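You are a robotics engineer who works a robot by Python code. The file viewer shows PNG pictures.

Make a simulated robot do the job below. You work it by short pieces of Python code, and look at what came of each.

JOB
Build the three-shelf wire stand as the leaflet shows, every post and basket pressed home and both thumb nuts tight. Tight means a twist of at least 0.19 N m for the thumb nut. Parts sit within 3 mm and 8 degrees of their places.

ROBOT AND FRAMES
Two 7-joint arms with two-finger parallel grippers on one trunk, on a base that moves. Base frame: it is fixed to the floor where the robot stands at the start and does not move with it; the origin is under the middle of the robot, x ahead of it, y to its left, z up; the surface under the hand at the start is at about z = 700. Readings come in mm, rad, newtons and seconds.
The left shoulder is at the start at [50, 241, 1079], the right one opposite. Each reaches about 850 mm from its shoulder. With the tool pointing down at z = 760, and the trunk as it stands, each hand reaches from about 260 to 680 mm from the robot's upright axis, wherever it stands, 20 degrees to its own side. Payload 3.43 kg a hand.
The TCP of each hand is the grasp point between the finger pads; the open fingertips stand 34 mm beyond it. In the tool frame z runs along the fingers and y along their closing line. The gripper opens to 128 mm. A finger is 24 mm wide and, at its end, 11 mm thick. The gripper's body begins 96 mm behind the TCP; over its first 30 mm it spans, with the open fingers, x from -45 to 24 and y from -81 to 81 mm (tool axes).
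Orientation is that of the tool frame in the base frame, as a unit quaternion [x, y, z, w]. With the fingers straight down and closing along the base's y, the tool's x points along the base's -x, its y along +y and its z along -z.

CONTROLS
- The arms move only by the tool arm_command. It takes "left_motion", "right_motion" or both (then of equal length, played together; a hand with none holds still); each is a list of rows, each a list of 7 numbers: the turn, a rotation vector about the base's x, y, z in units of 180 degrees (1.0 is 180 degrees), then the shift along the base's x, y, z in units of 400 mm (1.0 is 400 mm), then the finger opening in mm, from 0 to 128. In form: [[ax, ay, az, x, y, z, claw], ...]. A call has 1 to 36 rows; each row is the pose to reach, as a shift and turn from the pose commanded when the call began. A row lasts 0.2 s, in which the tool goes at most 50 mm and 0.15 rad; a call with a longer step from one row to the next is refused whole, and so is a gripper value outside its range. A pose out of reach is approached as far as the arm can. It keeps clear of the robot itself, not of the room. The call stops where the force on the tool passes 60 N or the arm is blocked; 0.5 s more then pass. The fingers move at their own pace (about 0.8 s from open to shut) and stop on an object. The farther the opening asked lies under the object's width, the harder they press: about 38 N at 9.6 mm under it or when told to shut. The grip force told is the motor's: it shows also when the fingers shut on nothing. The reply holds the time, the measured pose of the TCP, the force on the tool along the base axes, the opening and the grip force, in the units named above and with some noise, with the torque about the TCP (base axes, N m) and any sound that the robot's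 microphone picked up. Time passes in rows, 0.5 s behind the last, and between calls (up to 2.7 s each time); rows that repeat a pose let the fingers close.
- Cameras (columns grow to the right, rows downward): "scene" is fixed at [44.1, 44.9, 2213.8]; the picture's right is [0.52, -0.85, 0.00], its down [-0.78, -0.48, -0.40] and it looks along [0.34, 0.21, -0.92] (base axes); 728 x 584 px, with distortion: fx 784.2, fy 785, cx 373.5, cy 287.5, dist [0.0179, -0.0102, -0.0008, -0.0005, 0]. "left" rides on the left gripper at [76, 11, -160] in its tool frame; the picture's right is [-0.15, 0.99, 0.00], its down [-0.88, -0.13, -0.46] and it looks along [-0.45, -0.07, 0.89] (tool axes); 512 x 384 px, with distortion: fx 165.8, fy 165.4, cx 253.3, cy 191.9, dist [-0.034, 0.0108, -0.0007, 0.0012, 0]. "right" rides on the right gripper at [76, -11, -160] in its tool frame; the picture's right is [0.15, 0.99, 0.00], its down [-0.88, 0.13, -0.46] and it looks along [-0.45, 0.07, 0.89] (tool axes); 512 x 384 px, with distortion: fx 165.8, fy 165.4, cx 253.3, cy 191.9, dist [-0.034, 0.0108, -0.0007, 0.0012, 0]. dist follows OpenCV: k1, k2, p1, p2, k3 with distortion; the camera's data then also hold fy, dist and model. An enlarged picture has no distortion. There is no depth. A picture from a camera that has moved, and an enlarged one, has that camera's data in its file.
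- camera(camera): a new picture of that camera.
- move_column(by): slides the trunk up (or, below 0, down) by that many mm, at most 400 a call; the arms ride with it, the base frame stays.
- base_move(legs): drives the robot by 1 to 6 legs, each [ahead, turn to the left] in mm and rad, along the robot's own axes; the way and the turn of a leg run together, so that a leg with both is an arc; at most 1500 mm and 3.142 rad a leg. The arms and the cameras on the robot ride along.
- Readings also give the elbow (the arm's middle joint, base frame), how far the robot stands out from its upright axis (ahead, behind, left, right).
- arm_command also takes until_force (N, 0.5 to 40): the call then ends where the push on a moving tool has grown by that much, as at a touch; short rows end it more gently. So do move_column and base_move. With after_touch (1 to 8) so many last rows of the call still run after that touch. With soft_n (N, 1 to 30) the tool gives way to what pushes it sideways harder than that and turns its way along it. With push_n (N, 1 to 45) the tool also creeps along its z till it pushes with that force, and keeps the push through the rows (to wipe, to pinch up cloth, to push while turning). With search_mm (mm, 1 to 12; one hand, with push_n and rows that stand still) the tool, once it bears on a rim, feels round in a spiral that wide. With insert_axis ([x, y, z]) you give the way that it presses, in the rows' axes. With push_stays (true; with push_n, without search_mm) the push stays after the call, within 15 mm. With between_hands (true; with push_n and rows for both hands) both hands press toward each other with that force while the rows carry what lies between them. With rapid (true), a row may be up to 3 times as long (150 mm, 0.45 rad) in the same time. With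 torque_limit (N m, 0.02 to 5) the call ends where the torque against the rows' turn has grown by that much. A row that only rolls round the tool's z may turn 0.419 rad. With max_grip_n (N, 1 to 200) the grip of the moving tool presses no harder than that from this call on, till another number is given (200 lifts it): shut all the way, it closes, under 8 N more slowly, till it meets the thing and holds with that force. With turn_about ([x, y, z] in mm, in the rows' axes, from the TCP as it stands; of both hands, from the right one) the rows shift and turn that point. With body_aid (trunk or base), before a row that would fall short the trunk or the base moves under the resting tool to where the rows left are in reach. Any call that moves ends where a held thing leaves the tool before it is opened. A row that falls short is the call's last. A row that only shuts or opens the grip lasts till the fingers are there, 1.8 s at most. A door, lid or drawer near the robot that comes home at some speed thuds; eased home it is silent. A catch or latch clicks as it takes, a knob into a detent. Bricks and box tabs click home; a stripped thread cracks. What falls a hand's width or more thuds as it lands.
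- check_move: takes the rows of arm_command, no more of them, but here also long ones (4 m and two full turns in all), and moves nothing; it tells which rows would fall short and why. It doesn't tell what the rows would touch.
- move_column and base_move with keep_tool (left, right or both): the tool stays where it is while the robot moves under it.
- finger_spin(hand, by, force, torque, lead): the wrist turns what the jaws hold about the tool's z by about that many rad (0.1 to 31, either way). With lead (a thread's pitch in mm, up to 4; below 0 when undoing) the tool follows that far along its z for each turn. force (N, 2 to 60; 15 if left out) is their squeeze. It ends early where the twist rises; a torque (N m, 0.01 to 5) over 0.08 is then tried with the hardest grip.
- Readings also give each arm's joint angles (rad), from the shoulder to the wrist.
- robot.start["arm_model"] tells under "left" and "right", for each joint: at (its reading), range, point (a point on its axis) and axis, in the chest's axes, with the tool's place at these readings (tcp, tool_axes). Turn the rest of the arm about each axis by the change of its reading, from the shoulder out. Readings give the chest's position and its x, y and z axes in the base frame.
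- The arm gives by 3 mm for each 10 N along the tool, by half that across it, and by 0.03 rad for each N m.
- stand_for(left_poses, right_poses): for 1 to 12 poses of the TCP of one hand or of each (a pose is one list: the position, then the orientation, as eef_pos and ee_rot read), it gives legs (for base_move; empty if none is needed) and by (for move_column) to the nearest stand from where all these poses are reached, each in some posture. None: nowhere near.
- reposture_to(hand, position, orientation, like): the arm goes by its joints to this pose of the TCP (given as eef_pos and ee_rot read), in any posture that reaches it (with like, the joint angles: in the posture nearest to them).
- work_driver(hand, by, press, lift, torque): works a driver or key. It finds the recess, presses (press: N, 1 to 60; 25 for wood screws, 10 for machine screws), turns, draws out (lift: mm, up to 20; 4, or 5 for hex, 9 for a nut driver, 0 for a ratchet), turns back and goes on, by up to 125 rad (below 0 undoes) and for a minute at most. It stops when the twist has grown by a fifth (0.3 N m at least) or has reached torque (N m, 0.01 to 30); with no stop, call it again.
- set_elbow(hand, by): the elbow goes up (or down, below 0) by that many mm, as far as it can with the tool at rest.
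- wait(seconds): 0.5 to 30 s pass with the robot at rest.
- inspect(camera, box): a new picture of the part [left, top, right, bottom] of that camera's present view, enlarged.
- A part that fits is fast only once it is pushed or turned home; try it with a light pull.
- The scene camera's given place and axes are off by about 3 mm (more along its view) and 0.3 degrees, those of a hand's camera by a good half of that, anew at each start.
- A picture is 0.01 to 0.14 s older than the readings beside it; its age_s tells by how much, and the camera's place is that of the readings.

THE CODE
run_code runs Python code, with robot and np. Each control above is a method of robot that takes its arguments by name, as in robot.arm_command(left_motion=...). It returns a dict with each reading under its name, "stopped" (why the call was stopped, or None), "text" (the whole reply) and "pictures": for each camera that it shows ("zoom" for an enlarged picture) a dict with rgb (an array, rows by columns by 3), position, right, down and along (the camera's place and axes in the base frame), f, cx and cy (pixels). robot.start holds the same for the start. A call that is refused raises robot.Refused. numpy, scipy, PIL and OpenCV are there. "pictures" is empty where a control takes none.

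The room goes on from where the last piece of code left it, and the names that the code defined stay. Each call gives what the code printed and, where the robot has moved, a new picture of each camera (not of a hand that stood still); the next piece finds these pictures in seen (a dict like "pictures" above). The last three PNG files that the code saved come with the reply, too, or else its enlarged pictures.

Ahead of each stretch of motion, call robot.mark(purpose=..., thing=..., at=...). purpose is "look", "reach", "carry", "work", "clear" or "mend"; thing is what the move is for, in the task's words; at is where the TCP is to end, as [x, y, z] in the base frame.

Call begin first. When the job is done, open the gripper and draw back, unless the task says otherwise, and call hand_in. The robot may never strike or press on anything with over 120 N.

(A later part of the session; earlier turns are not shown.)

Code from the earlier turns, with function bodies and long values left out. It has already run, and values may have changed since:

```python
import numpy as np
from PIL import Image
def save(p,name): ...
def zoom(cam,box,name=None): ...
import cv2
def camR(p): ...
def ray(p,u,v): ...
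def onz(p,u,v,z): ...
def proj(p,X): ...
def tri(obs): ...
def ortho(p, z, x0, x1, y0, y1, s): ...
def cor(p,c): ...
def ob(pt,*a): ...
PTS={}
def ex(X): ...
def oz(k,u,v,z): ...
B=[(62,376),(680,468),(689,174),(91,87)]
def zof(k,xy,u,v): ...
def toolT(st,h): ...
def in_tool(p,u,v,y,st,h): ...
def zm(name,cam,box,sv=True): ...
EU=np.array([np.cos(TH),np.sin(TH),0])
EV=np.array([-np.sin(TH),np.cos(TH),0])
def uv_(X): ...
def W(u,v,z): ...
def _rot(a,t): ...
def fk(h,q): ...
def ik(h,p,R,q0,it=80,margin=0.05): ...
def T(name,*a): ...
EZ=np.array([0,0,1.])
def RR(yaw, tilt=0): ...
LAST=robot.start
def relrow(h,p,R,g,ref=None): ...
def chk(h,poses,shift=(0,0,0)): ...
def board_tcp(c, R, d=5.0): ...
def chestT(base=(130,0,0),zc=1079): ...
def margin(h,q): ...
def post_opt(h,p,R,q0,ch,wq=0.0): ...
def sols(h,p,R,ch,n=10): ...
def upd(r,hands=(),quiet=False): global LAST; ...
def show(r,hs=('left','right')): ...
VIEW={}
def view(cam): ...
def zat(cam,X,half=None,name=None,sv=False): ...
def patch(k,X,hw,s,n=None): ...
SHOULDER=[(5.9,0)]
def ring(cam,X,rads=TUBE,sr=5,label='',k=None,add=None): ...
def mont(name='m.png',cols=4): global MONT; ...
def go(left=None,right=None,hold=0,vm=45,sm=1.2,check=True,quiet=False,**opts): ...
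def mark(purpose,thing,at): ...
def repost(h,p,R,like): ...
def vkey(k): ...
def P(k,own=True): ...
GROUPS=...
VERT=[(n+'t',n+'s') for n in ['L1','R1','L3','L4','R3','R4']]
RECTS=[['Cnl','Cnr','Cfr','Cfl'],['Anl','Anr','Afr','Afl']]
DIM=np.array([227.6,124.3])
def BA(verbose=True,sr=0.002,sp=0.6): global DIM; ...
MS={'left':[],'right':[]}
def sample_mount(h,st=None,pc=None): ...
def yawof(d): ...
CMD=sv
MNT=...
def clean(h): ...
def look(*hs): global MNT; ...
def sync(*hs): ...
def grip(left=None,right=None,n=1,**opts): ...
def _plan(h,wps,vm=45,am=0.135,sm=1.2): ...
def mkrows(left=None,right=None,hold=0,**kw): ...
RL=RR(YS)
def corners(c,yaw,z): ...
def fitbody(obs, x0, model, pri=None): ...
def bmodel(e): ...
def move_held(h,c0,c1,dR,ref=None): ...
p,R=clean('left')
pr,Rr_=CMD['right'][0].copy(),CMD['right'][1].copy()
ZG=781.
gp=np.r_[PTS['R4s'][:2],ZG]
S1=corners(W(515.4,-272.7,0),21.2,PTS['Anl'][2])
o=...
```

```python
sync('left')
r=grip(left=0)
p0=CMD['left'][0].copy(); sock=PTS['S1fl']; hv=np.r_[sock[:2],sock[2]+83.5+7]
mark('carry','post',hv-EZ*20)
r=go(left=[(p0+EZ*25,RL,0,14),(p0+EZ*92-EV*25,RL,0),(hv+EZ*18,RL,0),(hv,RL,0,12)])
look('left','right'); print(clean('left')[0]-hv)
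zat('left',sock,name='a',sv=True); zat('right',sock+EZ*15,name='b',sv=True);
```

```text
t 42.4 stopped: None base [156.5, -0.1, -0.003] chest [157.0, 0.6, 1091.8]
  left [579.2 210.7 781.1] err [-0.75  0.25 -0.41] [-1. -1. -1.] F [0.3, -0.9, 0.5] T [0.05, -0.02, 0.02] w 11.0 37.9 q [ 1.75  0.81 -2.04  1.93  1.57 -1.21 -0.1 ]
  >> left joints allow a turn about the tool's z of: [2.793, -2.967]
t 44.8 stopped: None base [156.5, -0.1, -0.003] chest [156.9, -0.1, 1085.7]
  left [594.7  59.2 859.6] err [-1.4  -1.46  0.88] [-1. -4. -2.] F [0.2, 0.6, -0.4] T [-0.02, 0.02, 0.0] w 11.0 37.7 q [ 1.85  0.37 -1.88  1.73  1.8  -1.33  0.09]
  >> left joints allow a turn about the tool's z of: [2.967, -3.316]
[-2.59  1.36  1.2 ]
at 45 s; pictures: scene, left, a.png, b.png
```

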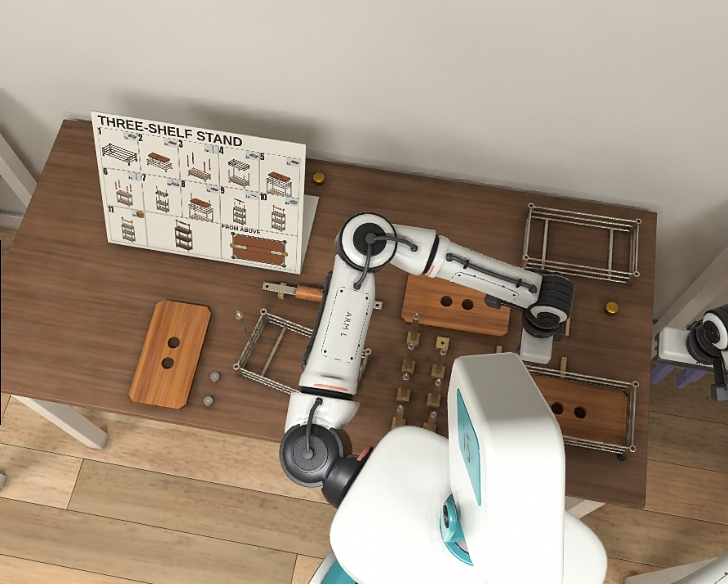

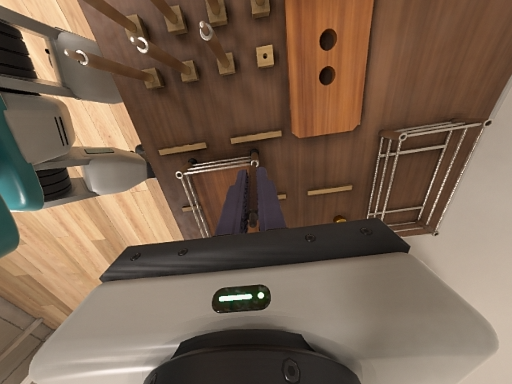

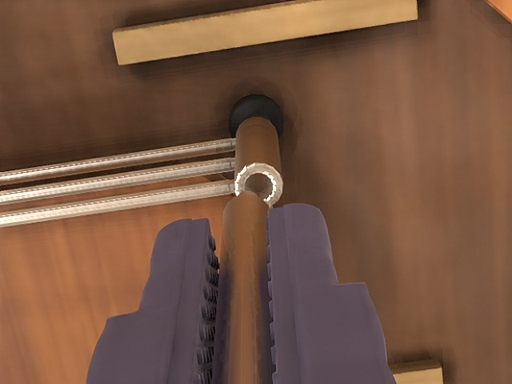

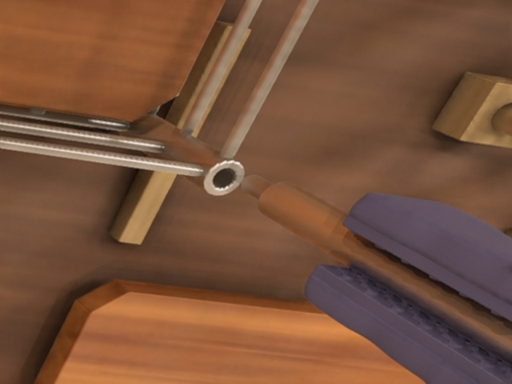

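```python
def overlay(k,circles,lines=(),X=None,hw=45,sc=6,name=None):
    p=P(k); u,v=proj(p,X)[0]; M=np.array([[sc,0,-(u-hw)*sc],[0,sc,-(v-hw)*sc]])
    im=cv2.warpAffine(p['rgb'].astype(np.uint8),M,(2*hw*sc,2*hw*sc),flags=cv2.INTER_CUBIC)
    t=np.linspace(0,2*np.pi,28,endpoint=False)
    for c,rad,col in circles:
        for a,b in proj(p,np.array(c)+rad*np.c_[np.cos(t),np.sin(t),0*t]): cv2.circle(im,(int(round((a-u+hw)*sc)),int(round((b-v+hw)*sc))),2,col,-1)
    return im
def postcirc(tip): return [(tip,1.9,(255,0,0)),(tip+EZ*3,3,(255,0,0)),(tip+EZ*12.6,5.9,(0,255,255)),(tip+EZ*35,5.9,(0,255,255))]
sl=ring('left',sock,k='a')[0]; sr_=ring('right',sock,k='b')[0]; print(sl-sock,sr_-sock); MONT=[]
p,R=clean('left'); tip=p+R[:,2]*83.5; print(tip-sock)
ims=[overlay('a',postcirc(tip)+[(sl,6.3,(0,255,0))],X=sock+EZ*12,hw=55,sc=5),overlay('b',postcirc(tip-sl+sr_)+[(sr_,6.3,(0,255,0))],X=sock+EZ*14,hw=55,sc=5)]
Image.fromarray(np.hstack(ims)).save('m.png')
```

```text
[0.12 2.5  0.  ] [0.25 1.12 0.  ]
[-2.39  1.32  8.2 ]
at 45 s; pictures: m.png
```

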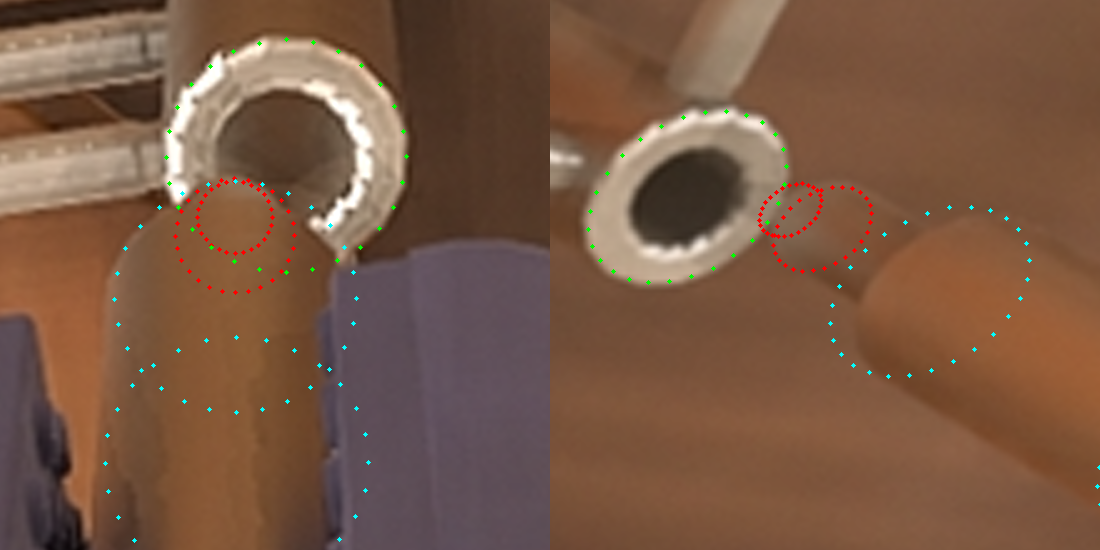

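```python
sync('left')
d=sl-tip+np.array([0.35,0.15,0]); d[2]=0; print(d)
p1=p+d; z0=p[2]-(tip[2]-sock[2])
mark('work','post',np.r_[p1[:2],z0-14.5])
r=go(left=[(np.r_[p1[:2],z0+3],RL,0,4),(np.r_[p1[:2],z0-18],RL,0,4)],until_force=8)
look('left','right'); print('depth',z0-clean('left')[0][2])
zat('left',sock,name='a',sv=True); zat('right',sock+EZ*5,name='b',sv=True);
```

```text
[2.86 1.33 0.  ]
t 47.2 stopped: stopped in row 9 (left hand): the force on the tool changed by as much as was asked; the commanded pose now lies on the row's line, as far along as the tool got base [156.5, -0.1, -0.003] chest [156.7, -0.0, 1085.7]
  left [597.5  62.  837.3] err [0. 0. 0.] [0. 0. 0.] F [-2.5, 1.2, 0.9] T [-0.02, 0.05, -0.03] w 11.0 38.1 q [ 1.8   0.37 -1.9   1.71  1.76 -1.31  0.08]
  >> left joints allow a turn about the tool's z of: [2.967, -2.967]
  >> heard: snap
  >> stopped in row 9 (left hand): the force on the tool changed by as much as was asked; the commanded pose now lies on the row's line, as far along as the tool got
depth 13.563272249309193
at 47 s; pictures: scene, left, a.png, b.png
```

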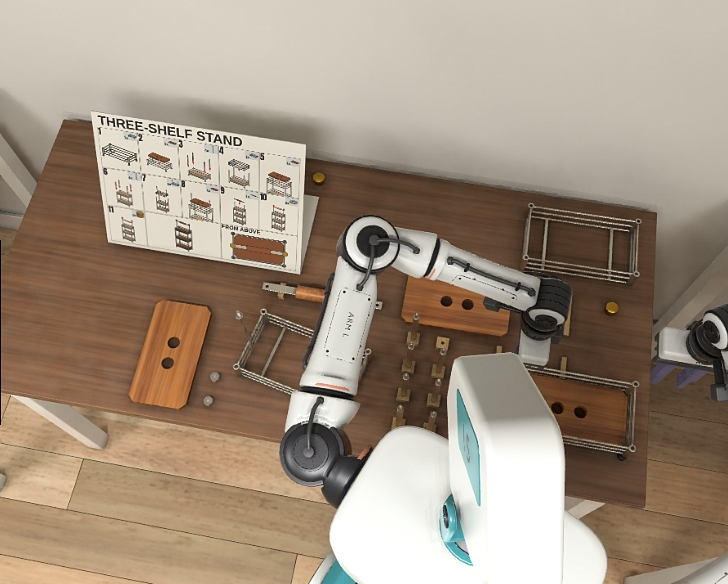

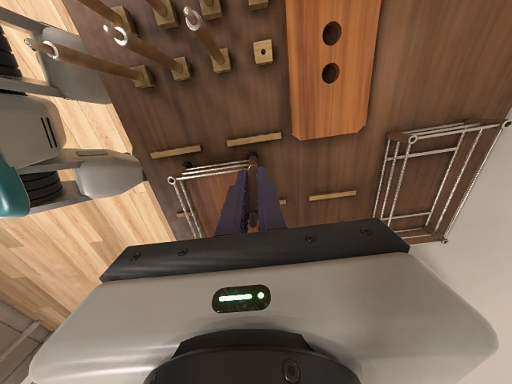

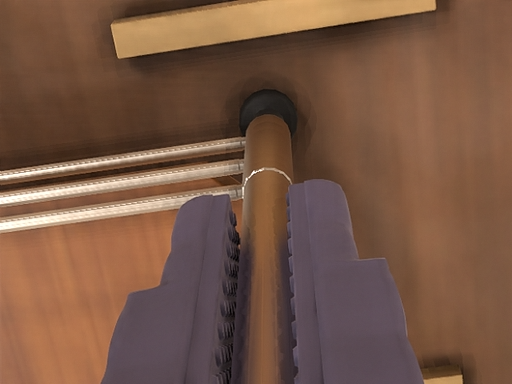

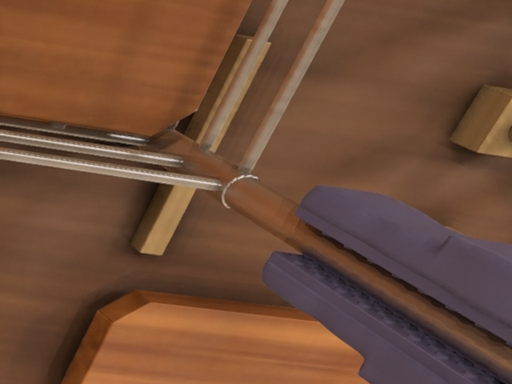

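```python
sync('left'); pa=CMD['left'][0].copy(); ca=np.array(VIEW['left']['position'])
r=go(left=[(pa-EZ*6,RL,0,3)],hold=2)
look('left','right'); print(clean('left')[0]-pa)
zat('left',sock,name='a',sv=True); zat('right',sock+EZ*5,name='b',sv=True);
```

```text
t 48.4 stopped: None base [156.5, -0.1, -0.003] chest [155.8, 0.7, 1086.5]
  left [597.5  62.  837.3] err [-1.46 -0.16  5.15] [-1. -2. -2.] F [-1.7, 1.8, 12.1] T [0.08, 0.2, -0.01] w 11.0 38.0 q [ 1.8   0.37 -1.9   1.71  1.76 -1.31  0.08]
  >> left joints allow a turn about the tool's z of: [2.967, -2.967]
[-0.22 -0.08 -0.04]
at 48 s; pictures: scene, a.png, b.png
```

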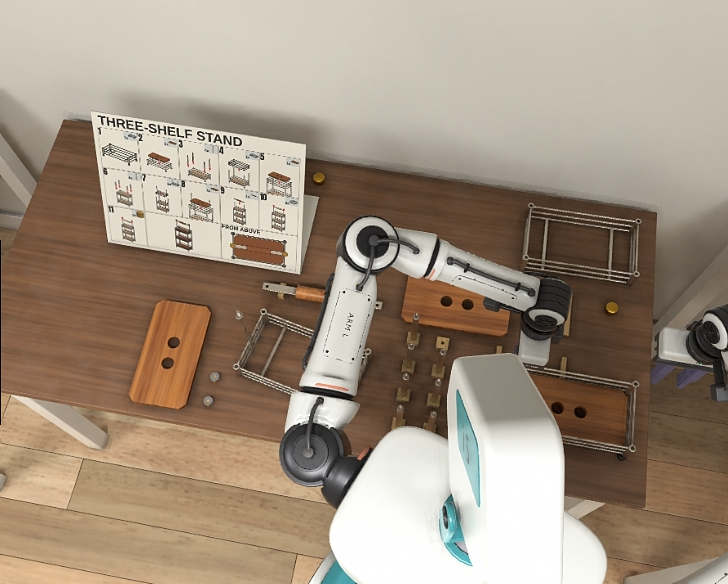

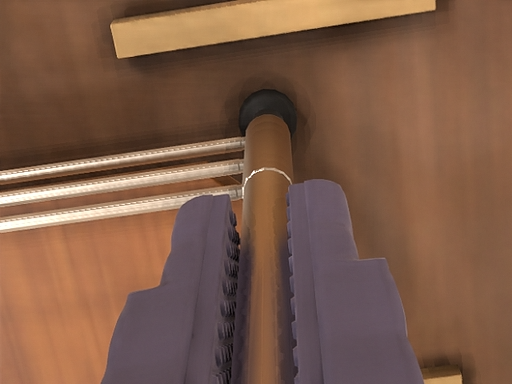

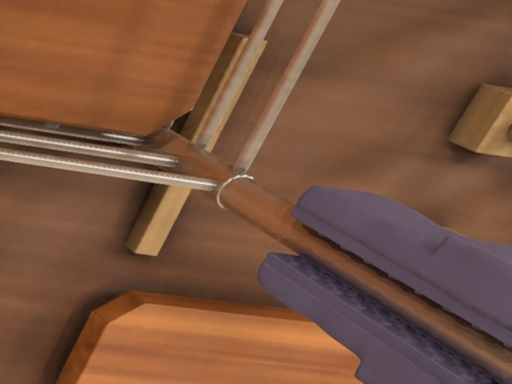

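```python
def meas(h):
    a=clean(h); b=toolT(LAST,h); return (a[0]+b[0])/2,a[1]
def sync(*hs):
    for h in hs: CMD[h][0],CMD[h][1]=meas(h)
def tool_pt(h,X):
    p,R=clean(h); return R.T@(np.array(X)-p)
HELD={}
def grip_post(h,n):
    look(h); p,R=clean(h)
    o=ring(h,PTS[n+'s'],SHOULDER,label=n,sr=5); t=tool_pt(h,o[0]); print('post in tool',t)
    assert abs(t[0])<4 and abs(t[1])<4.5
    d=R@np.array([0,t[1]-YC[h],0]); 
    r=robot.arm_command(**{h+'_motion':[[0,0,0,*[float(x) for x in d/400],0.]]}); CMD[h][0]=CMD[h][0]+d; CMD[h][2]=0; upd(r,quiet=True); show(r,[h])
    HELD[h]=np.array([t[0],YC[h],t[2]+116+13.6])
YC={'left':-0.3,'right':-0.3}
def aim_post(h,sock):
    look(h); p,R=clean(h); tip=p+R@HELD[h]
    o=ring(h,sock,label='sock',sr=5); s_=o[0]; print('socket seen',s_-sock,'tip-socket',tip-s_)
    MONT.append(cv2.resize(overlay(o[1],postcirc(tip)+[(s_,6.3,(0,255,0))],X=sock+EZ*12,hw=60,sc=4),(240,240)))
    return s_-tip
def insert_post(h,d,F=10):
    p,R=CMD[h][0].copy(),CMD[h][1]; p1=p+d
    mark('work','post',p1-EZ*13.6)
    r=go(**{h:[(p1+EZ*3,R,0,4),(p1-EZ*19,R,0,4.5)]},until_force=F)
    look(h); sync(h); print('depth',p1[2]-CMD[h][0][2]); return r
mark('clear','post',pa+EV*60)
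r=robot.arm_command(left_motion=[[0,0,0,0,0,6/400,40.]]); upd(r,quiet=True); CMD['left'][2]=40; look('left'); sync('left')
gp=np.r_[PTS['R3s'][:2],ZG]; mark('reach','post',gp)
r=go(left=[(CMD['left'][0]+EV*35-EZ*3,RL,40,25),(gp-EV*50+EZ*10,RL,40,30),(gp,RL,40,20)])
grip_post('left','R3')
p0=CMD['left'][0].copy(); sock=PTS['S1nl']; hv=np.r_[sock[:2],sock[2]+HELD['left'][2]+10]
mark('carry','post',hv-EZ*23)
r=go(left=[(p0+EZ*25,RL,0,14),(p0+EZ*85-EV*45-EU*5,RL,0),(hv+EZ*14,RL,0),(hv,RL,0,12)])
d=aim_post('left',sock); mont()
```

```text
t 51.2 stopped: None base [156.5, -0.1, -0.003] chest [158.0, -0.2, 1090.1]
  left [523.3 188.  780.2] err [ 0.2   0.49 -0.8 ] [0. 0. 1.] F [1.0, 0.2, -0.6] T [-0.02, 0.02, 0.0] w 39.9 0.0 q [ 1.78  0.81 -2.07  2.14  1.5  -1.2   0.11]
  >> left joints allow a turn about the tool's z of: [2.967, -2.793]
post in tool [  0.83   0.65 -46.87]
t 52.1 stopped: None base [156.5, -0.1, -0.003] chest [157.9, -0.2, 1090.1]
  left [523.6 188.  781.6] err [-0.39  0.14  0.6 ] [-4.  5.  3.] F [0.4, 0.0, 0.1] T [-0.03, 0.08, 0.0] w 11.0 38.0 q [ 1.78  0.81 -2.07  2.13  1.52 -1.2   0.1 ]
  >> left joints allow a turn about the tool's z of: [2.967, -2.793]
t 54.6 stopped: None base [156.5, -0.1, -0.003] chest [157.4, -0.3, 1085.2]
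  left [479.8  16.1 861.1] err [-0.46  0.39  0.16] [-3.  7.  1.] F [-0.3, 0.3, 0.1] T [-0.01, -0.01, 0.01] w 11.0 38.0 q [ 1.91  0.27 -1.85  2.04  1.8  -1.27  0.49]
  >> left joints allow a turn about the tool's z of: [3.491, -3.142]
socket seen [3.12 2.63 0.  ] tip-socket [-3.05 -0.75 11.02]
at 55 s; pictures: scene, left, m.png
```

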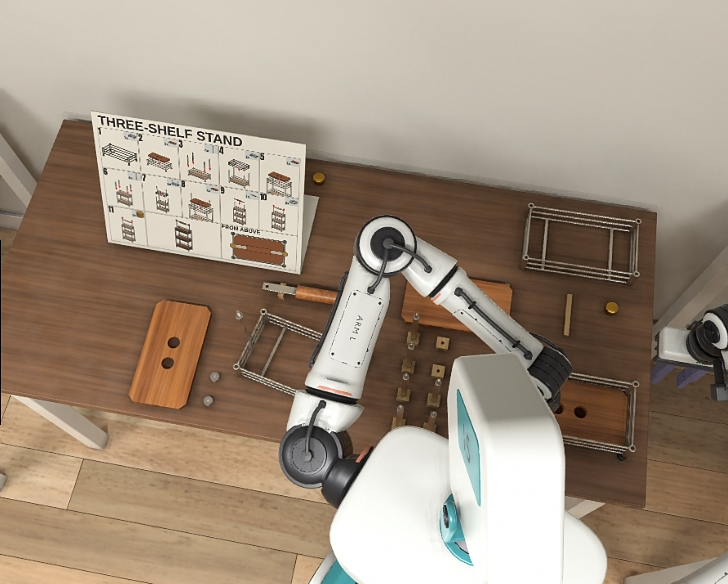

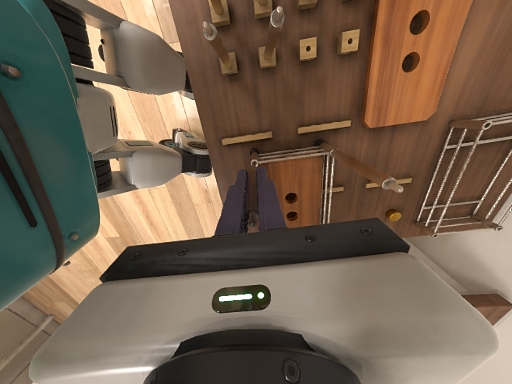

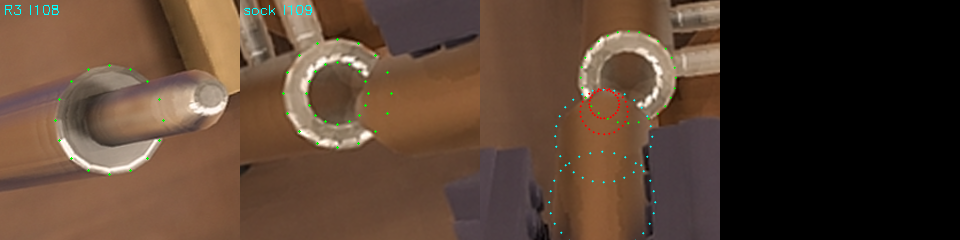

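```python
r=insert_post('left',d)
assert 'snap' in r['text']
def release(h,g=40,dz=0.):
    r=robot.arm_command(**{h+'_motion':[[0,0,0,0,0,dz/400,float(g)]]}); upd(r,quiet=True); CMD[h][2]=g; look(h); sync(h)
LW=W(620,230,930); mark('clear','post',LW)
release('left')
look('right'); sync('right')
RRt=RR(111.3); gp=np.r_[PTS['R2s'][:2],ZG]; mark('reach','post',gp)
pl=CMD['left'][0]
L=[(pl+EV*40+EZ*25,RL,40,30),(pl+EV*110+EZ*85+EU*30,RL,40),(LW,RL,40)]
Rr=[(W(540,-380,950),RR(50),36,35),(W(505,-200,965),RR(95),36,40),(gp+EZ*160-EV*20,RRt,36),(gp+EZ*90,RRt,36,35),(gp+EZ*25,RRt,36,30),(gp,RRt,36,15)]
r=go(left=L,right=Rr)
grip_post('right','R2'); mont()
```

```text
t 56.9 stopped: stopped in row 9 (left hand): the force on the tool changed by as much as was asked; the commanded pose now lies on the row's line, as far along as the tool got base [156.5, -0.1, -0.003] chest [157.3, -0.3, 1085.0]
  left [482.2  16.9 837.9] err [0. 0. 0.] [0. 0. 0.] F [-2.0, -0.3, -0.1] T [0.05, -0.14, 0.01] w 11.0 38.3 q [ 1.87  0.26 -1.89  2.03  1.73 -1.24  0.5 ]
  >> left joints allow a turn about the tool's z of: [3.491, -3.142]
  >> heard: snap
  >> stopped in row 9 (left hand): the force on the tool changed by as much as was asked; the commanded pose now lies on the row's line, as far along as the tool got
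depth 12.149840196842547
t 62.3 stopped: None base [156.5, -0.1, -0.003] chest [157.4, -0.3, 1085.2]
  left [494.3 440.8 929.6] err [ 0.2  1.3 -0.4] [-2.  1.  1.] F [-0.3, -0.2, -0.1] T [-0.02, -0.05, -0.02] w 40.0 0.1 q [ 2.08  1.58 -1.81  2.02  1.69 -1.82 -0.74]
  right [468.4 166.8 782.3] err [1.16 1.12 1.3 ] [ 3.  1. -2.] F [0.1, -0.7, 0.6] T [0.0, -0.02, -0.01] w 35.5 0.1 q [ 1.5  -0.3  -1.72  1.42  1.52 -1.43 -0.21]
  >> left joints allow a turn about the tool's z of: [2.269, -3.665]
  >> right joints allow a turn about the tool's z of: [3.142, -2.793]
post in tool [  1.81   1.81 -44.05]
t 63.2 stopped: None base [156.5, -0.1, -0.003] chest [157.4, -0.3, 1085.2]
  right [466.5 165.7 783.1] err [1.23 0.78 2.1 ] [ 3. -2. -0.] F [1.2, 0.1, 0.3] T [-0.03, -0.11, 0.03] w 11.0 37.4 q [ 1.5  -0.3  -1.73  1.43  1.52 -1.43 -0.2 ]
  >> right joints allow a turn about the tool's z of: [3.142, -2.793]
at 63 s; pictures: scene, right, left, m.png
```

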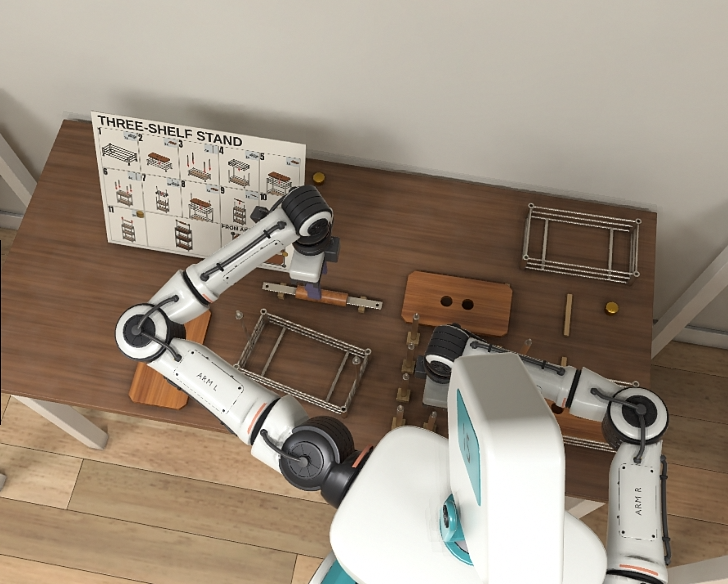

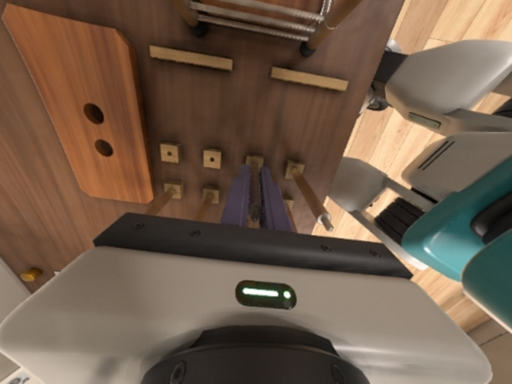

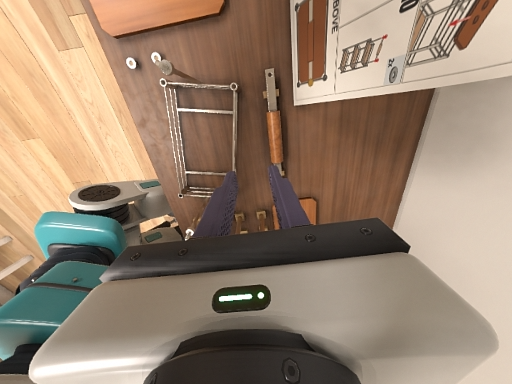

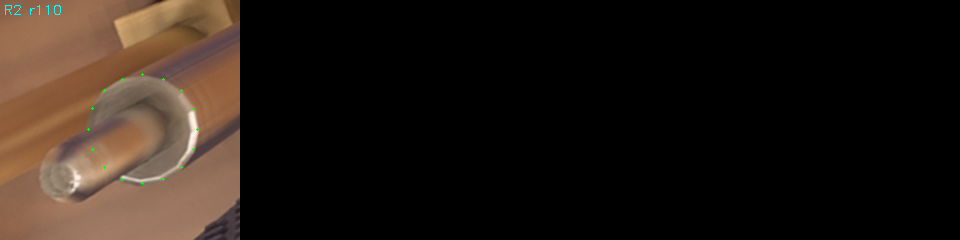

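```python
p0=CMD['right'][0].copy(); sock=PTS['S1fr']; hv=np.r_[sock[:2],sock[2]+HELD['right'][2]+10]
mark('carry','post',hv-EZ*23)
r=go(right=[(p0+EZ*25,RRt,0,14),(W(508,-65,885),RRt,0),(W(517,-230,890),RRt,0),(hv+EZ*16,RRt,0),(hv,RRt,0,12)])
d=aim_post('right',sock); mont()
zat('right',sock,name='a',sv=True)
```

```text
t 66.5 stopped: None base [156.4, -0.1, -0.003] chest [156.8, -0.5, 1081.0]
  right [ 678.1 -150.5  863.1] err [-0.    0.17 -0.65] [ 2. -1. -0.] F [0.5, -0.2, 0.0] T [0.02, 0.04, 0.02] w 11.0 38.4 q [ 1.61  0.53 -1.58  1.47  1.6  -1.58 -1.  ]
  >> right joints allow a turn about the tool's z of: [4.014, -1.92]
socket seen [-0.12 -1.75  0.  ] tip-socket [-0.52 -0.02  9.48]
at 66 s; pictures: scene, right, m.png, a.png
```

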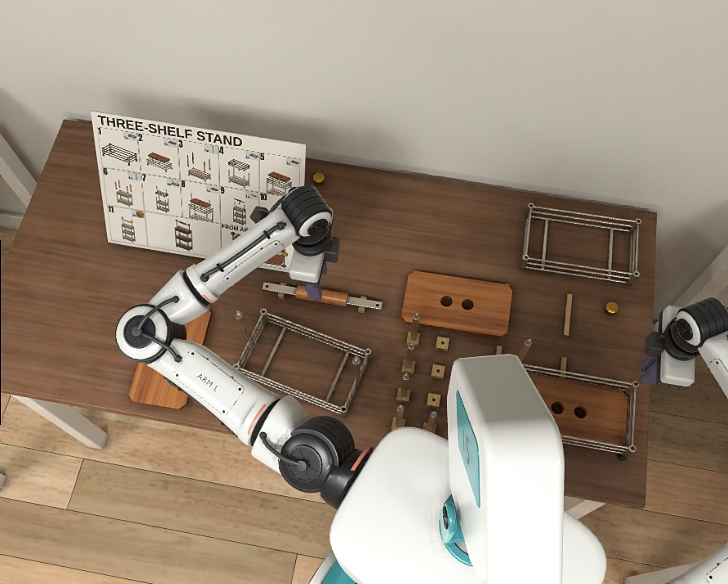

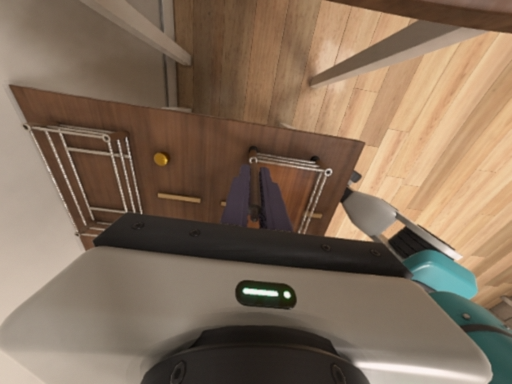

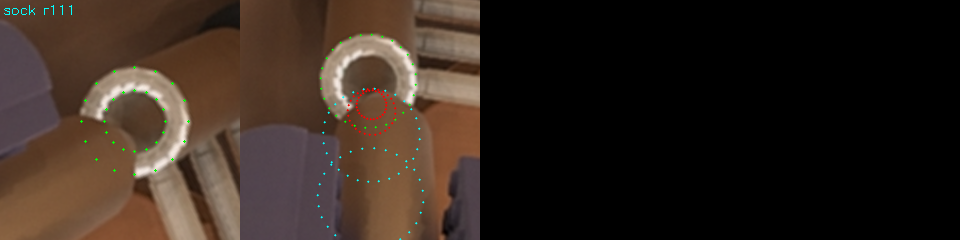

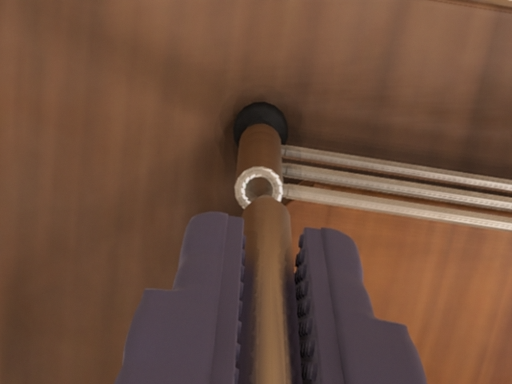

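```python
YC['right']=0.9; dt=np.array([-0.5,1.2,0]); HELD['right']+=dt; d=d-RRt@dt
r=insert_post('right',d)
assert 'snap' in r['text']
gp=np.r_[PTS['R1s'][:2],ZG]; mark('reach','post',gp)
release('right',36)
pr=CMD['right'][0]
Rr=[(pr+EV*35+EZ*8,RRt,36,25),(W(520,-250,880),RRt,36),(W(512,-120,890),RRt,36),(gp+EZ*95-EV*25+EU*15,RRt,36,35),(gp+EZ*60,RRt,36,30),(gp,RRt,36,18)]
r=go(right=Rr)
grip_post('right','R1'); mont()
```

```text
t 68.3 stopped: None base [156.4, -0.1, -0.003] chest [156.7, 0.0, 1082.0]
  right [ 679.4 -149.4  838.2] err [-0.52  1.27  2.92] [0. 0. 1.] F [-3.3, 1.3, 4.7] T [0.03, 0.13, 0.03] w 11.0 37.7 q [ 1.57  0.52 -1.59  1.46  1.57 -1.55 -1.01]
  >> right joints allow a turn about the tool's z of: [4.014, -1.92]
  >> heard: snap
depth 16.60822035075887
t 73.4 stopped: None base [156.5, -0.1, -0.003] chest [156.5, 0.7, 1080.6]
  right [412.7 144.6 779.3] err [ 1.7   0.64 -1.7 ] [ 0.  0. -2.] F [0.1, 0.1, 0.0] T [-0.03, -0.01, 0.02] w 36.0 0.1 q [ 1.51 -0.27 -1.73  1.66  1.5  -1.43 -0.  ]
  >> right joints allow a turn about the tool's z of: [2.967, -2.967]
post in tool [  1.16   0.68 -47.73]
t 74.1 stopped: None base [156.5, -0.1, -0.003] chest [156.5, 0.7, 1080.6]
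  right [412.6 144.7 779.3] err [ 1.4   0.66 -1.7 ] [0. 0. 1.] F [0.3, 0.0, -0.4] T [0.02, 0.01, 0.01] w 10.8 38.2 q [ 1.51 -0.27 -1.73  1.66  1.5  -1.43 -0.  ]
  >> right joints allow a turn about the tool's z of: [2.967, -2.967]
at 74 s; pictures: scene, right, m.png
```

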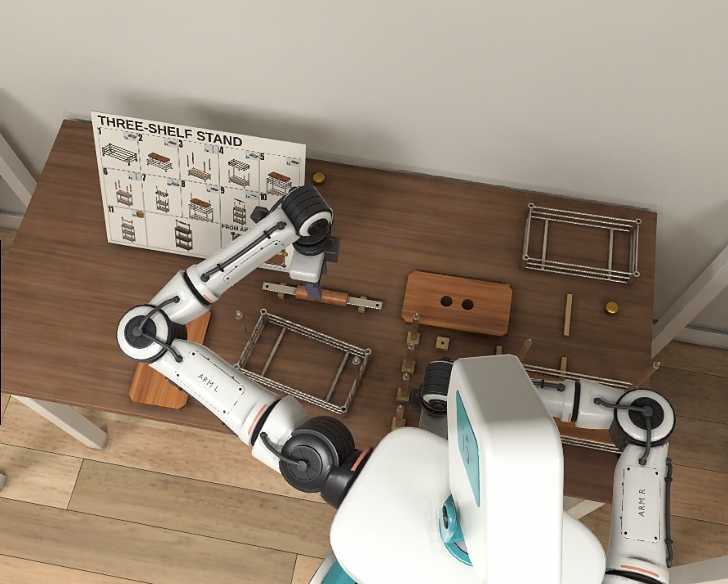

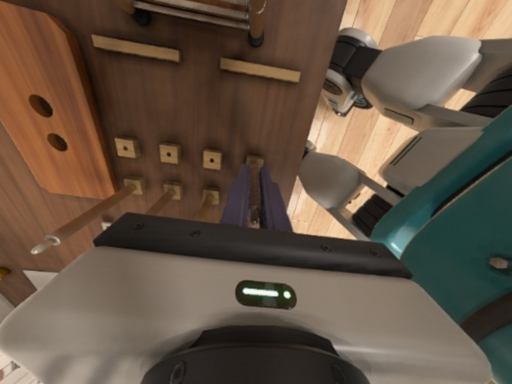

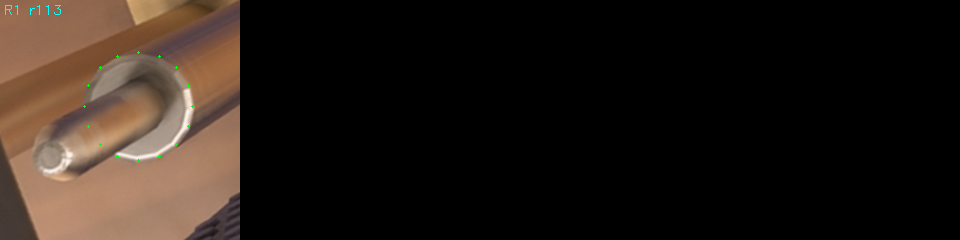

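```python
HELD['right'][0]-=0.5
p0=CMD['right'][0].copy(); sock=PTS['S1nr']; hv=np.r_[sock[:2],sock[2]+HELD['right'][2]+10]
mark('carry','post',hv-EZ*23)
r=go(right=[(p0+EZ*25,RRt,0,14),(W(455,-40,850),RRt,0),(W(515,-95,888),RRt,0),(W(512,-225,888),RRt,0),(hv+EZ*16,RRt,0),(hv,RRt,0,12)])
d=aim_post('right',sock); mont()
```

```text
t 77.4 stopped: None base [156.5, -0.1, -0.003] chest [156.7, 0.1, 1082.7]
  right [ 564.4 -198.2  860. ] err [ 2.14 -2.58 -0.12] [0. 0. 1.] F [-0.9, 0.1, -0.9] T [0.02, -0.03, -0.01] w 10.8 37.5 q [ 1.61  0.86 -1.57  2.01  1.6  -1.58 -0.79]
  >> right joints allow a turn about the tool's z of: [3.665, -2.094]
socket seen [ 0.38 -1.88  0.  ] tip-socket [-0.15 -1.4   9.91]
at 77 s; pictures: scene, right, m.png
```

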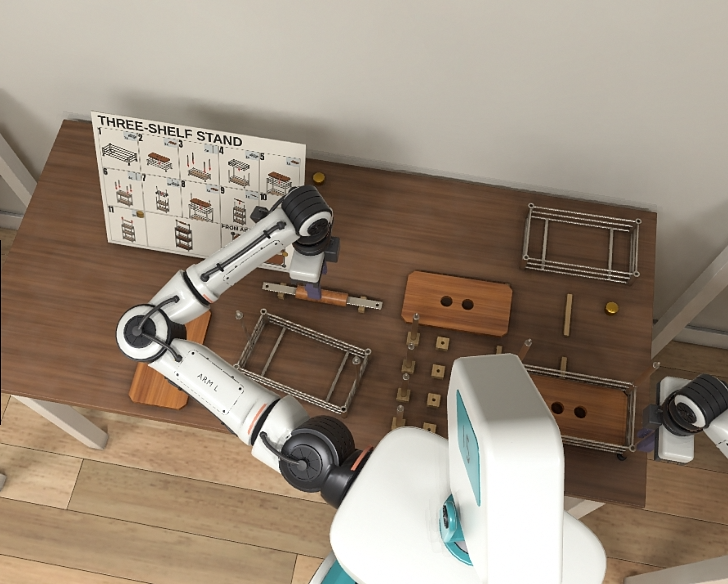

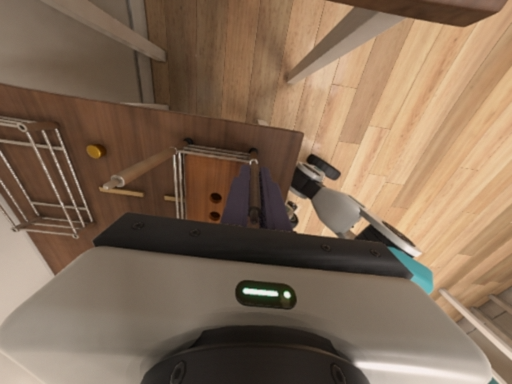

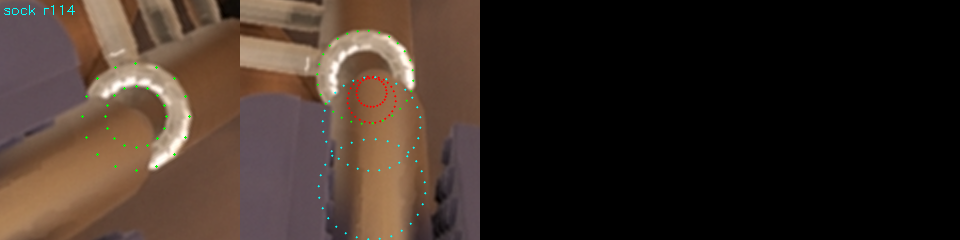

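```python
YC['right']=1.2; dt=np.array([0.6,0.5,0]); HELD['right']+=dt; d=d-RRt@dt
r=insert_post('right',d)
assert 'snap' in r['text']
look('scene','right')
zC=PTS['Cfr'][2]
for n,(u,v) in zip(['Bnl','Bnr','Bfr','Bfl'],B):
    PTS[n]=oz('sB',u,v,zC); o=ring('scene',PTS[n],add=n); PTS[n]=o[0]
    o=ring('right',PTS[n],add=n,sr=6); print(n,PTS[n],o and o[0]-PTS[n])
mont()
```

```text
t 79.7 stopped: stopped in row 9 (right hand): the force on the tool changed by as much as was asked; the commanded pose now lies on the row's line, as far along as the tool got base [156.5, -0.1, -0.003] chest [156.6, -0.1, 1082.6]
  right [ 563.9 -194.9  835.6] err [0. 0. 0.] [0. 0. 0.] F [-0.8, -3.6, 1.6] T [-0.08, 0.01, 0.05] w 10.8 37.9 q [ 1.56  0.85 -1.59  2.01  1.55 -1.55 -0.78]
  >> right joints allow a turn about the tool's z of: [3.665, -2.094]
  >> heard: snap
  >> stopped in row 9 (right hand): the force on the tool changed by as much as was asked; the commanded pose now lies on the row's line, as far along as the tool got
depth 14.396161010379501
Bnl [819.34 150.64 747.42] [ 1.88 -1.25  0.  ]
Bnr [903.83 -59.29 747.42] None
Bfr [1018.76  -12.65  747.42] None
Bfl [934.42 197.25 747.42] None
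at 80 s; pictures: scene, right, m.png
```

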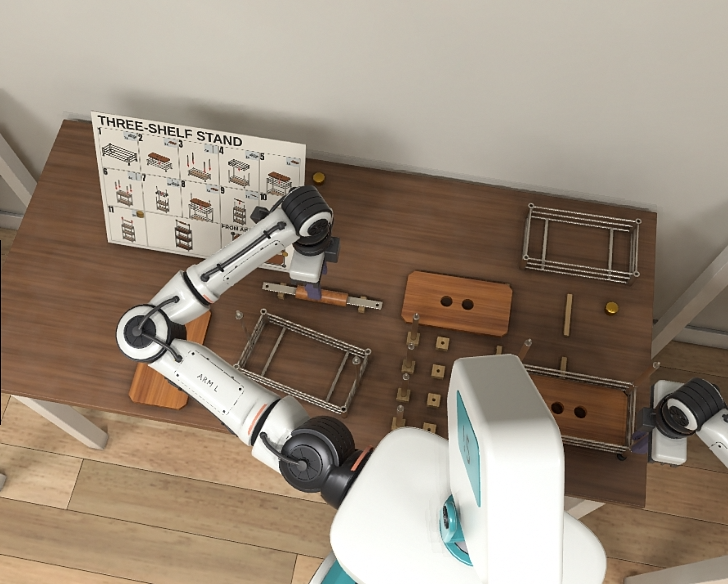

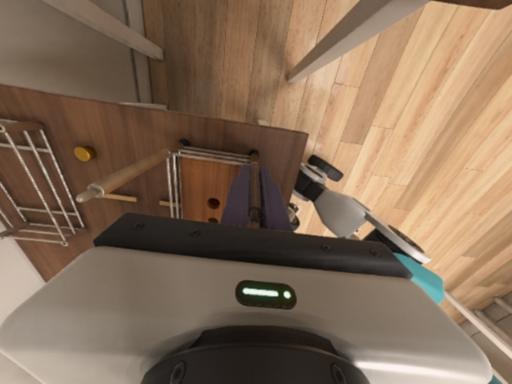

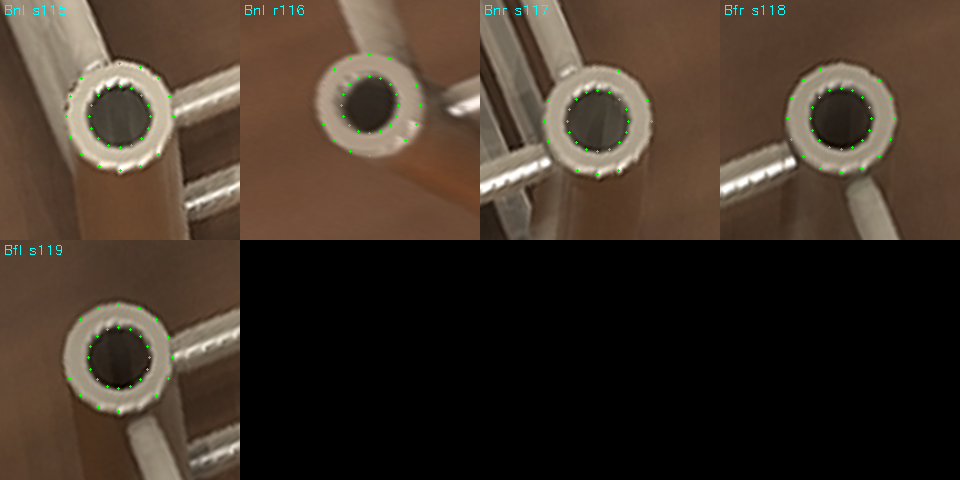

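```python
pB=(PTS['Bnl']+PTS['Bnr'])/2; pB[2]=735.5; yB=yawof(PTS['Bnl']+PTS['Bfl']-PTS['Bnr']-PTS['Bfr']); print(pB,yB)
mark('reach','middle basket',pB)
release('right',40)
pr=CMD['right'][0]
r=go(right=[(pr+EZ*40-EV*22,RRt,40,30),(pr+EZ*105-EV*45,RRt,40),(np.array([630,-300,955]),RR(80),40)])
r=upd(robot.base_move(legs=[[0,float(np.radians(37))]],keep_tool='left'),('left','right'))
print(chk('right',[(pB+EZ*130,RR(yB)),(pB,RR(yB))]))
```

```text
[861.59  45.67 735.5 ] 111.90764793561199
t 82.9 stopped: None base [156.5, -0.1, -0.003] chest [157.0, -0.0, 1086.1]
  right [ 629.3 -300.5  956.4] err [-0.7 -0.5  1.4] [ 3. -3.  6.] F [0.4, -0.1, -0.2] T [0.03, 0.01, 0.01] w 39.9 0.0 q [ 1.74  0.95 -1.47  1.67  1.7  -1.8  -0.67]
  >> right joints allow a turn about the tool's z of: [3.665, -2.269]
t 89.2 stopped: None base [158.8, -3.3, 0.658] chest [158.0, 0.4, 1088.0]
  left [488.  445.6 929.2] err [0. 0. 0.] [0. 0. 0.] F [0.8, -0.2, -0.5] T [-0.03, -0.01, 0.02] w 40.0 0.0 q [ 1.87  0.47 -1.8   1.36  1.85 -1.55 -0.98]
  right [715.1  53.1 955.2] err [0. 0. 0.] [0. 0. 0.] F [0.4, 0.4, -0.1] T [-0.03, -0.01, 0.0] w 39.9 0.1 q [ 1.73  0.95 -1.46  1.67  1.68 -1.8  -0.65]
every row is in reach
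at 89 s; pictures: scene, right, left
```

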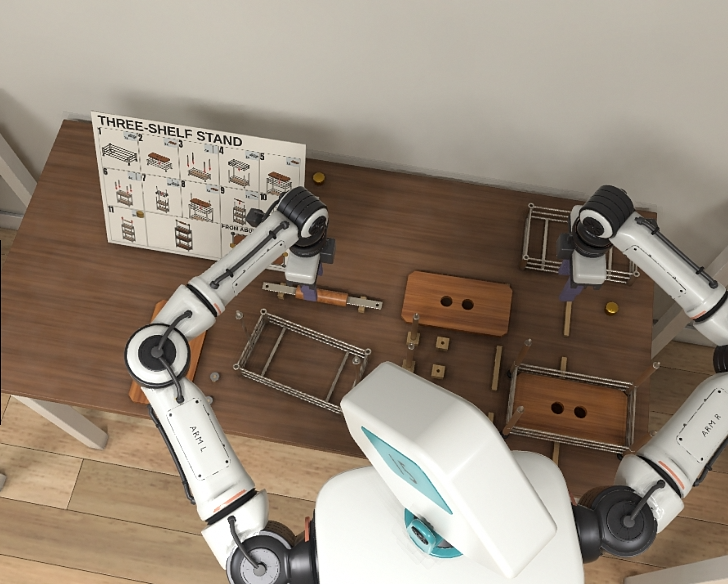

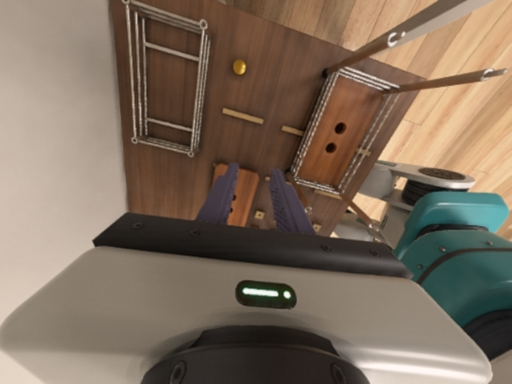

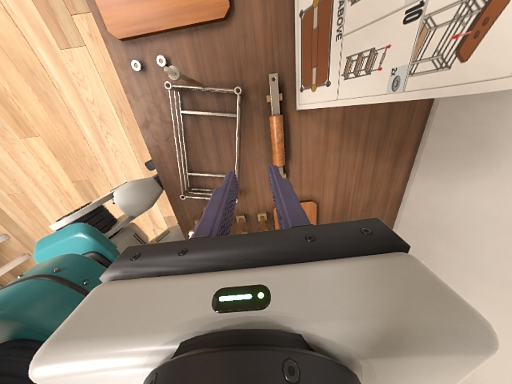

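```python
look('scene','right','left'); sync('right')
for n in S1:
    X=PTS['S1'+n]+EZ*116; PTS['P1'+n]=X.copy()
    o=ring('scene',X,SHOULDER,label='P1'+n,sr=4); print(n,o and uv_(o[0]))
    o=ring('scene',PTS['S1'+n],[(6.3,0)],label='S1'+n,sr=3); print(n,o and uv_(o[0]))
mont()
r=go(right=[(pB+EZ*130-EU*30,RR(yB),40),(pB+EZ*55,RR(yB),40,25)])
look('right')
```

```text
nl [ 454.56 -160.36]
nl [ 454.51 -160.48]
nr [ 453.08 -386.47]
nr [ 452.77 -386.22]
fr [ 576.99 -387.21]
fr [ 577.01 -386.81]
fl [ 578.52 -160.98]
fl [ 578.54 -160.59]
t 91.2 stopped: None base [158.8, -3.3, 0.658] chest [155.5, -0.6, 1090.8]
  right [861.   46.3 790.6] err [-0.59  0.63  0.1 ] [-1.  3.  5.] F [-0.1, -0.2, -0.3] T [0.01, -0.02, 0.02] w 39.9 0.0 q [ 1.44  0.74 -1.54  0.95  1.53 -1.47 -1.09]
  >> right joints allow a turn about the tool's z of: [4.014, -1.92]
at 91 s; pictures: scene, right, m.png
```

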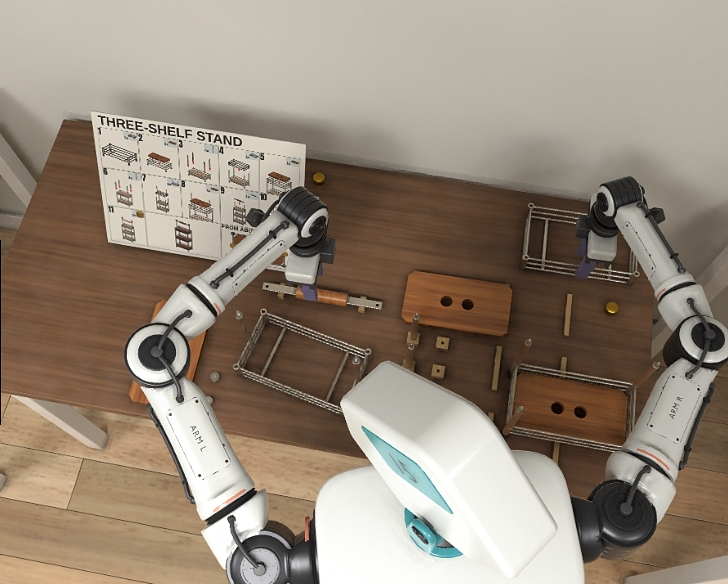

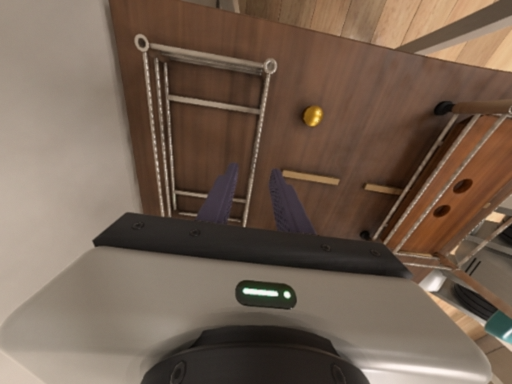

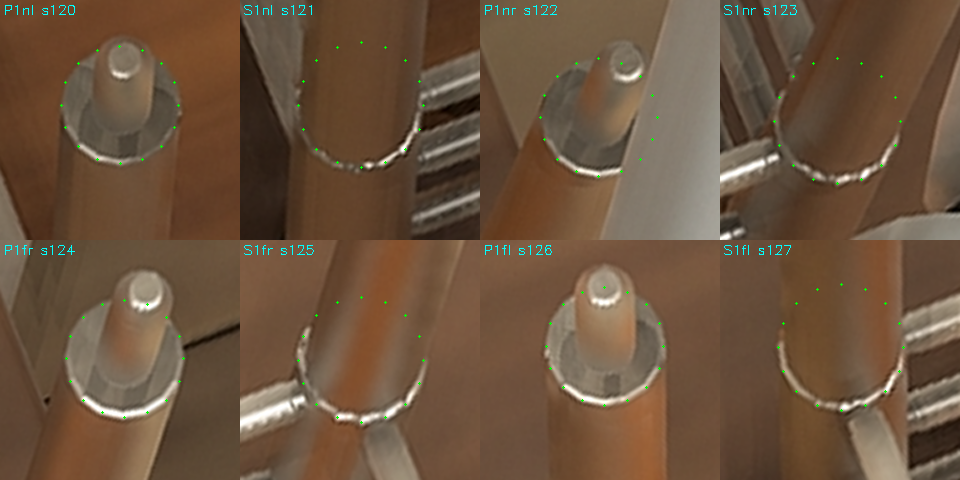

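```python
oo=[ring('right',PTS[n],label=n)[0] for n in ('Bnr','Bfr')]; print(oo[0]-PTS['Bnr'],oo[1]-PTS['Bfr']); MONT=[]
eu=oo[1]-oo[0]; eu/=np.linalg.norm(eu); ev=np.array([-eu[1],eu[0],0]); mid=oo[0]+ev*DIM[0]/2
p,R=clean('right'); dd=mid-p; print(dd,yawof(ev))
pg=CMD['right'][0]+np.r_[dd[:2],736.8-p[2]]
r=go(right=[(pg+EZ*40,RR(yB),40,15),(pg+EZ*8,RR(yB),40,20)])
r=go(right=[(pg,RR(yB),40,4)],until_force=5)
r=grip(right=0)
look('right')
```

```text
[-1.5  -2.12  0.  ] [-0.75 -2.25  0.  ]
[  1.06  -2.01 -42.65] 111.90646427978352
t 92.4 stopped: None base [158.8, -3.3, 0.658] chest [155.6, -0.6, 1090.8]
  right [862.8  42.9 744.8] err [ 0.16 -0.76 -0.44] [-1.  3. -5.] F [-0.2, -0.7, -0.3] T [-0.02, -0.01, 0.01] w 39.9 0.1 q [ 1.35  0.72 -1.54  0.89  1.51 -1.38 -1.11]
  >> right joints allow a turn about the tool's z of: [4.014, -1.745]
t 93.6 stopped: None base [158.8, -3.3, 0.658] chest [155.6, -0.6, 1090.8]
  right [862.9  43.3 738. ] err [ 0.26 -0.36  0.76] [-2.  1. -5.] F [0.1, -0.2, -0.6] T [-0.01, -0.01, 0.01] w 39.9 0.1 q [ 1.34  0.71 -1.54  0.87  1.51 -1.37 -1.12]
  >> right joints allow a turn about the tool's z of: [4.014, -1.745]
t 94.6 stopped: None base [158.8, -3.3, 0.658] chest [155.6, -0.6, 1090.8]
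  right [863.   43.4 738. ] err [ 0.36 -0.26  0.76] [ 0.  0. -1.] F [-0.4, -0.1, -0.4] T [0.03, -0.02, 0.09] w 3.7 38.1 q [ 1.34  0.71 -1.54  0.88  1.51 -1.37 -1.12]
  >> right joints allow a turn about the tool's z of: [4.014, -1.745]
at 95 s; pictures: scene, right, 372_zoom.png, 373_zoom.png
```

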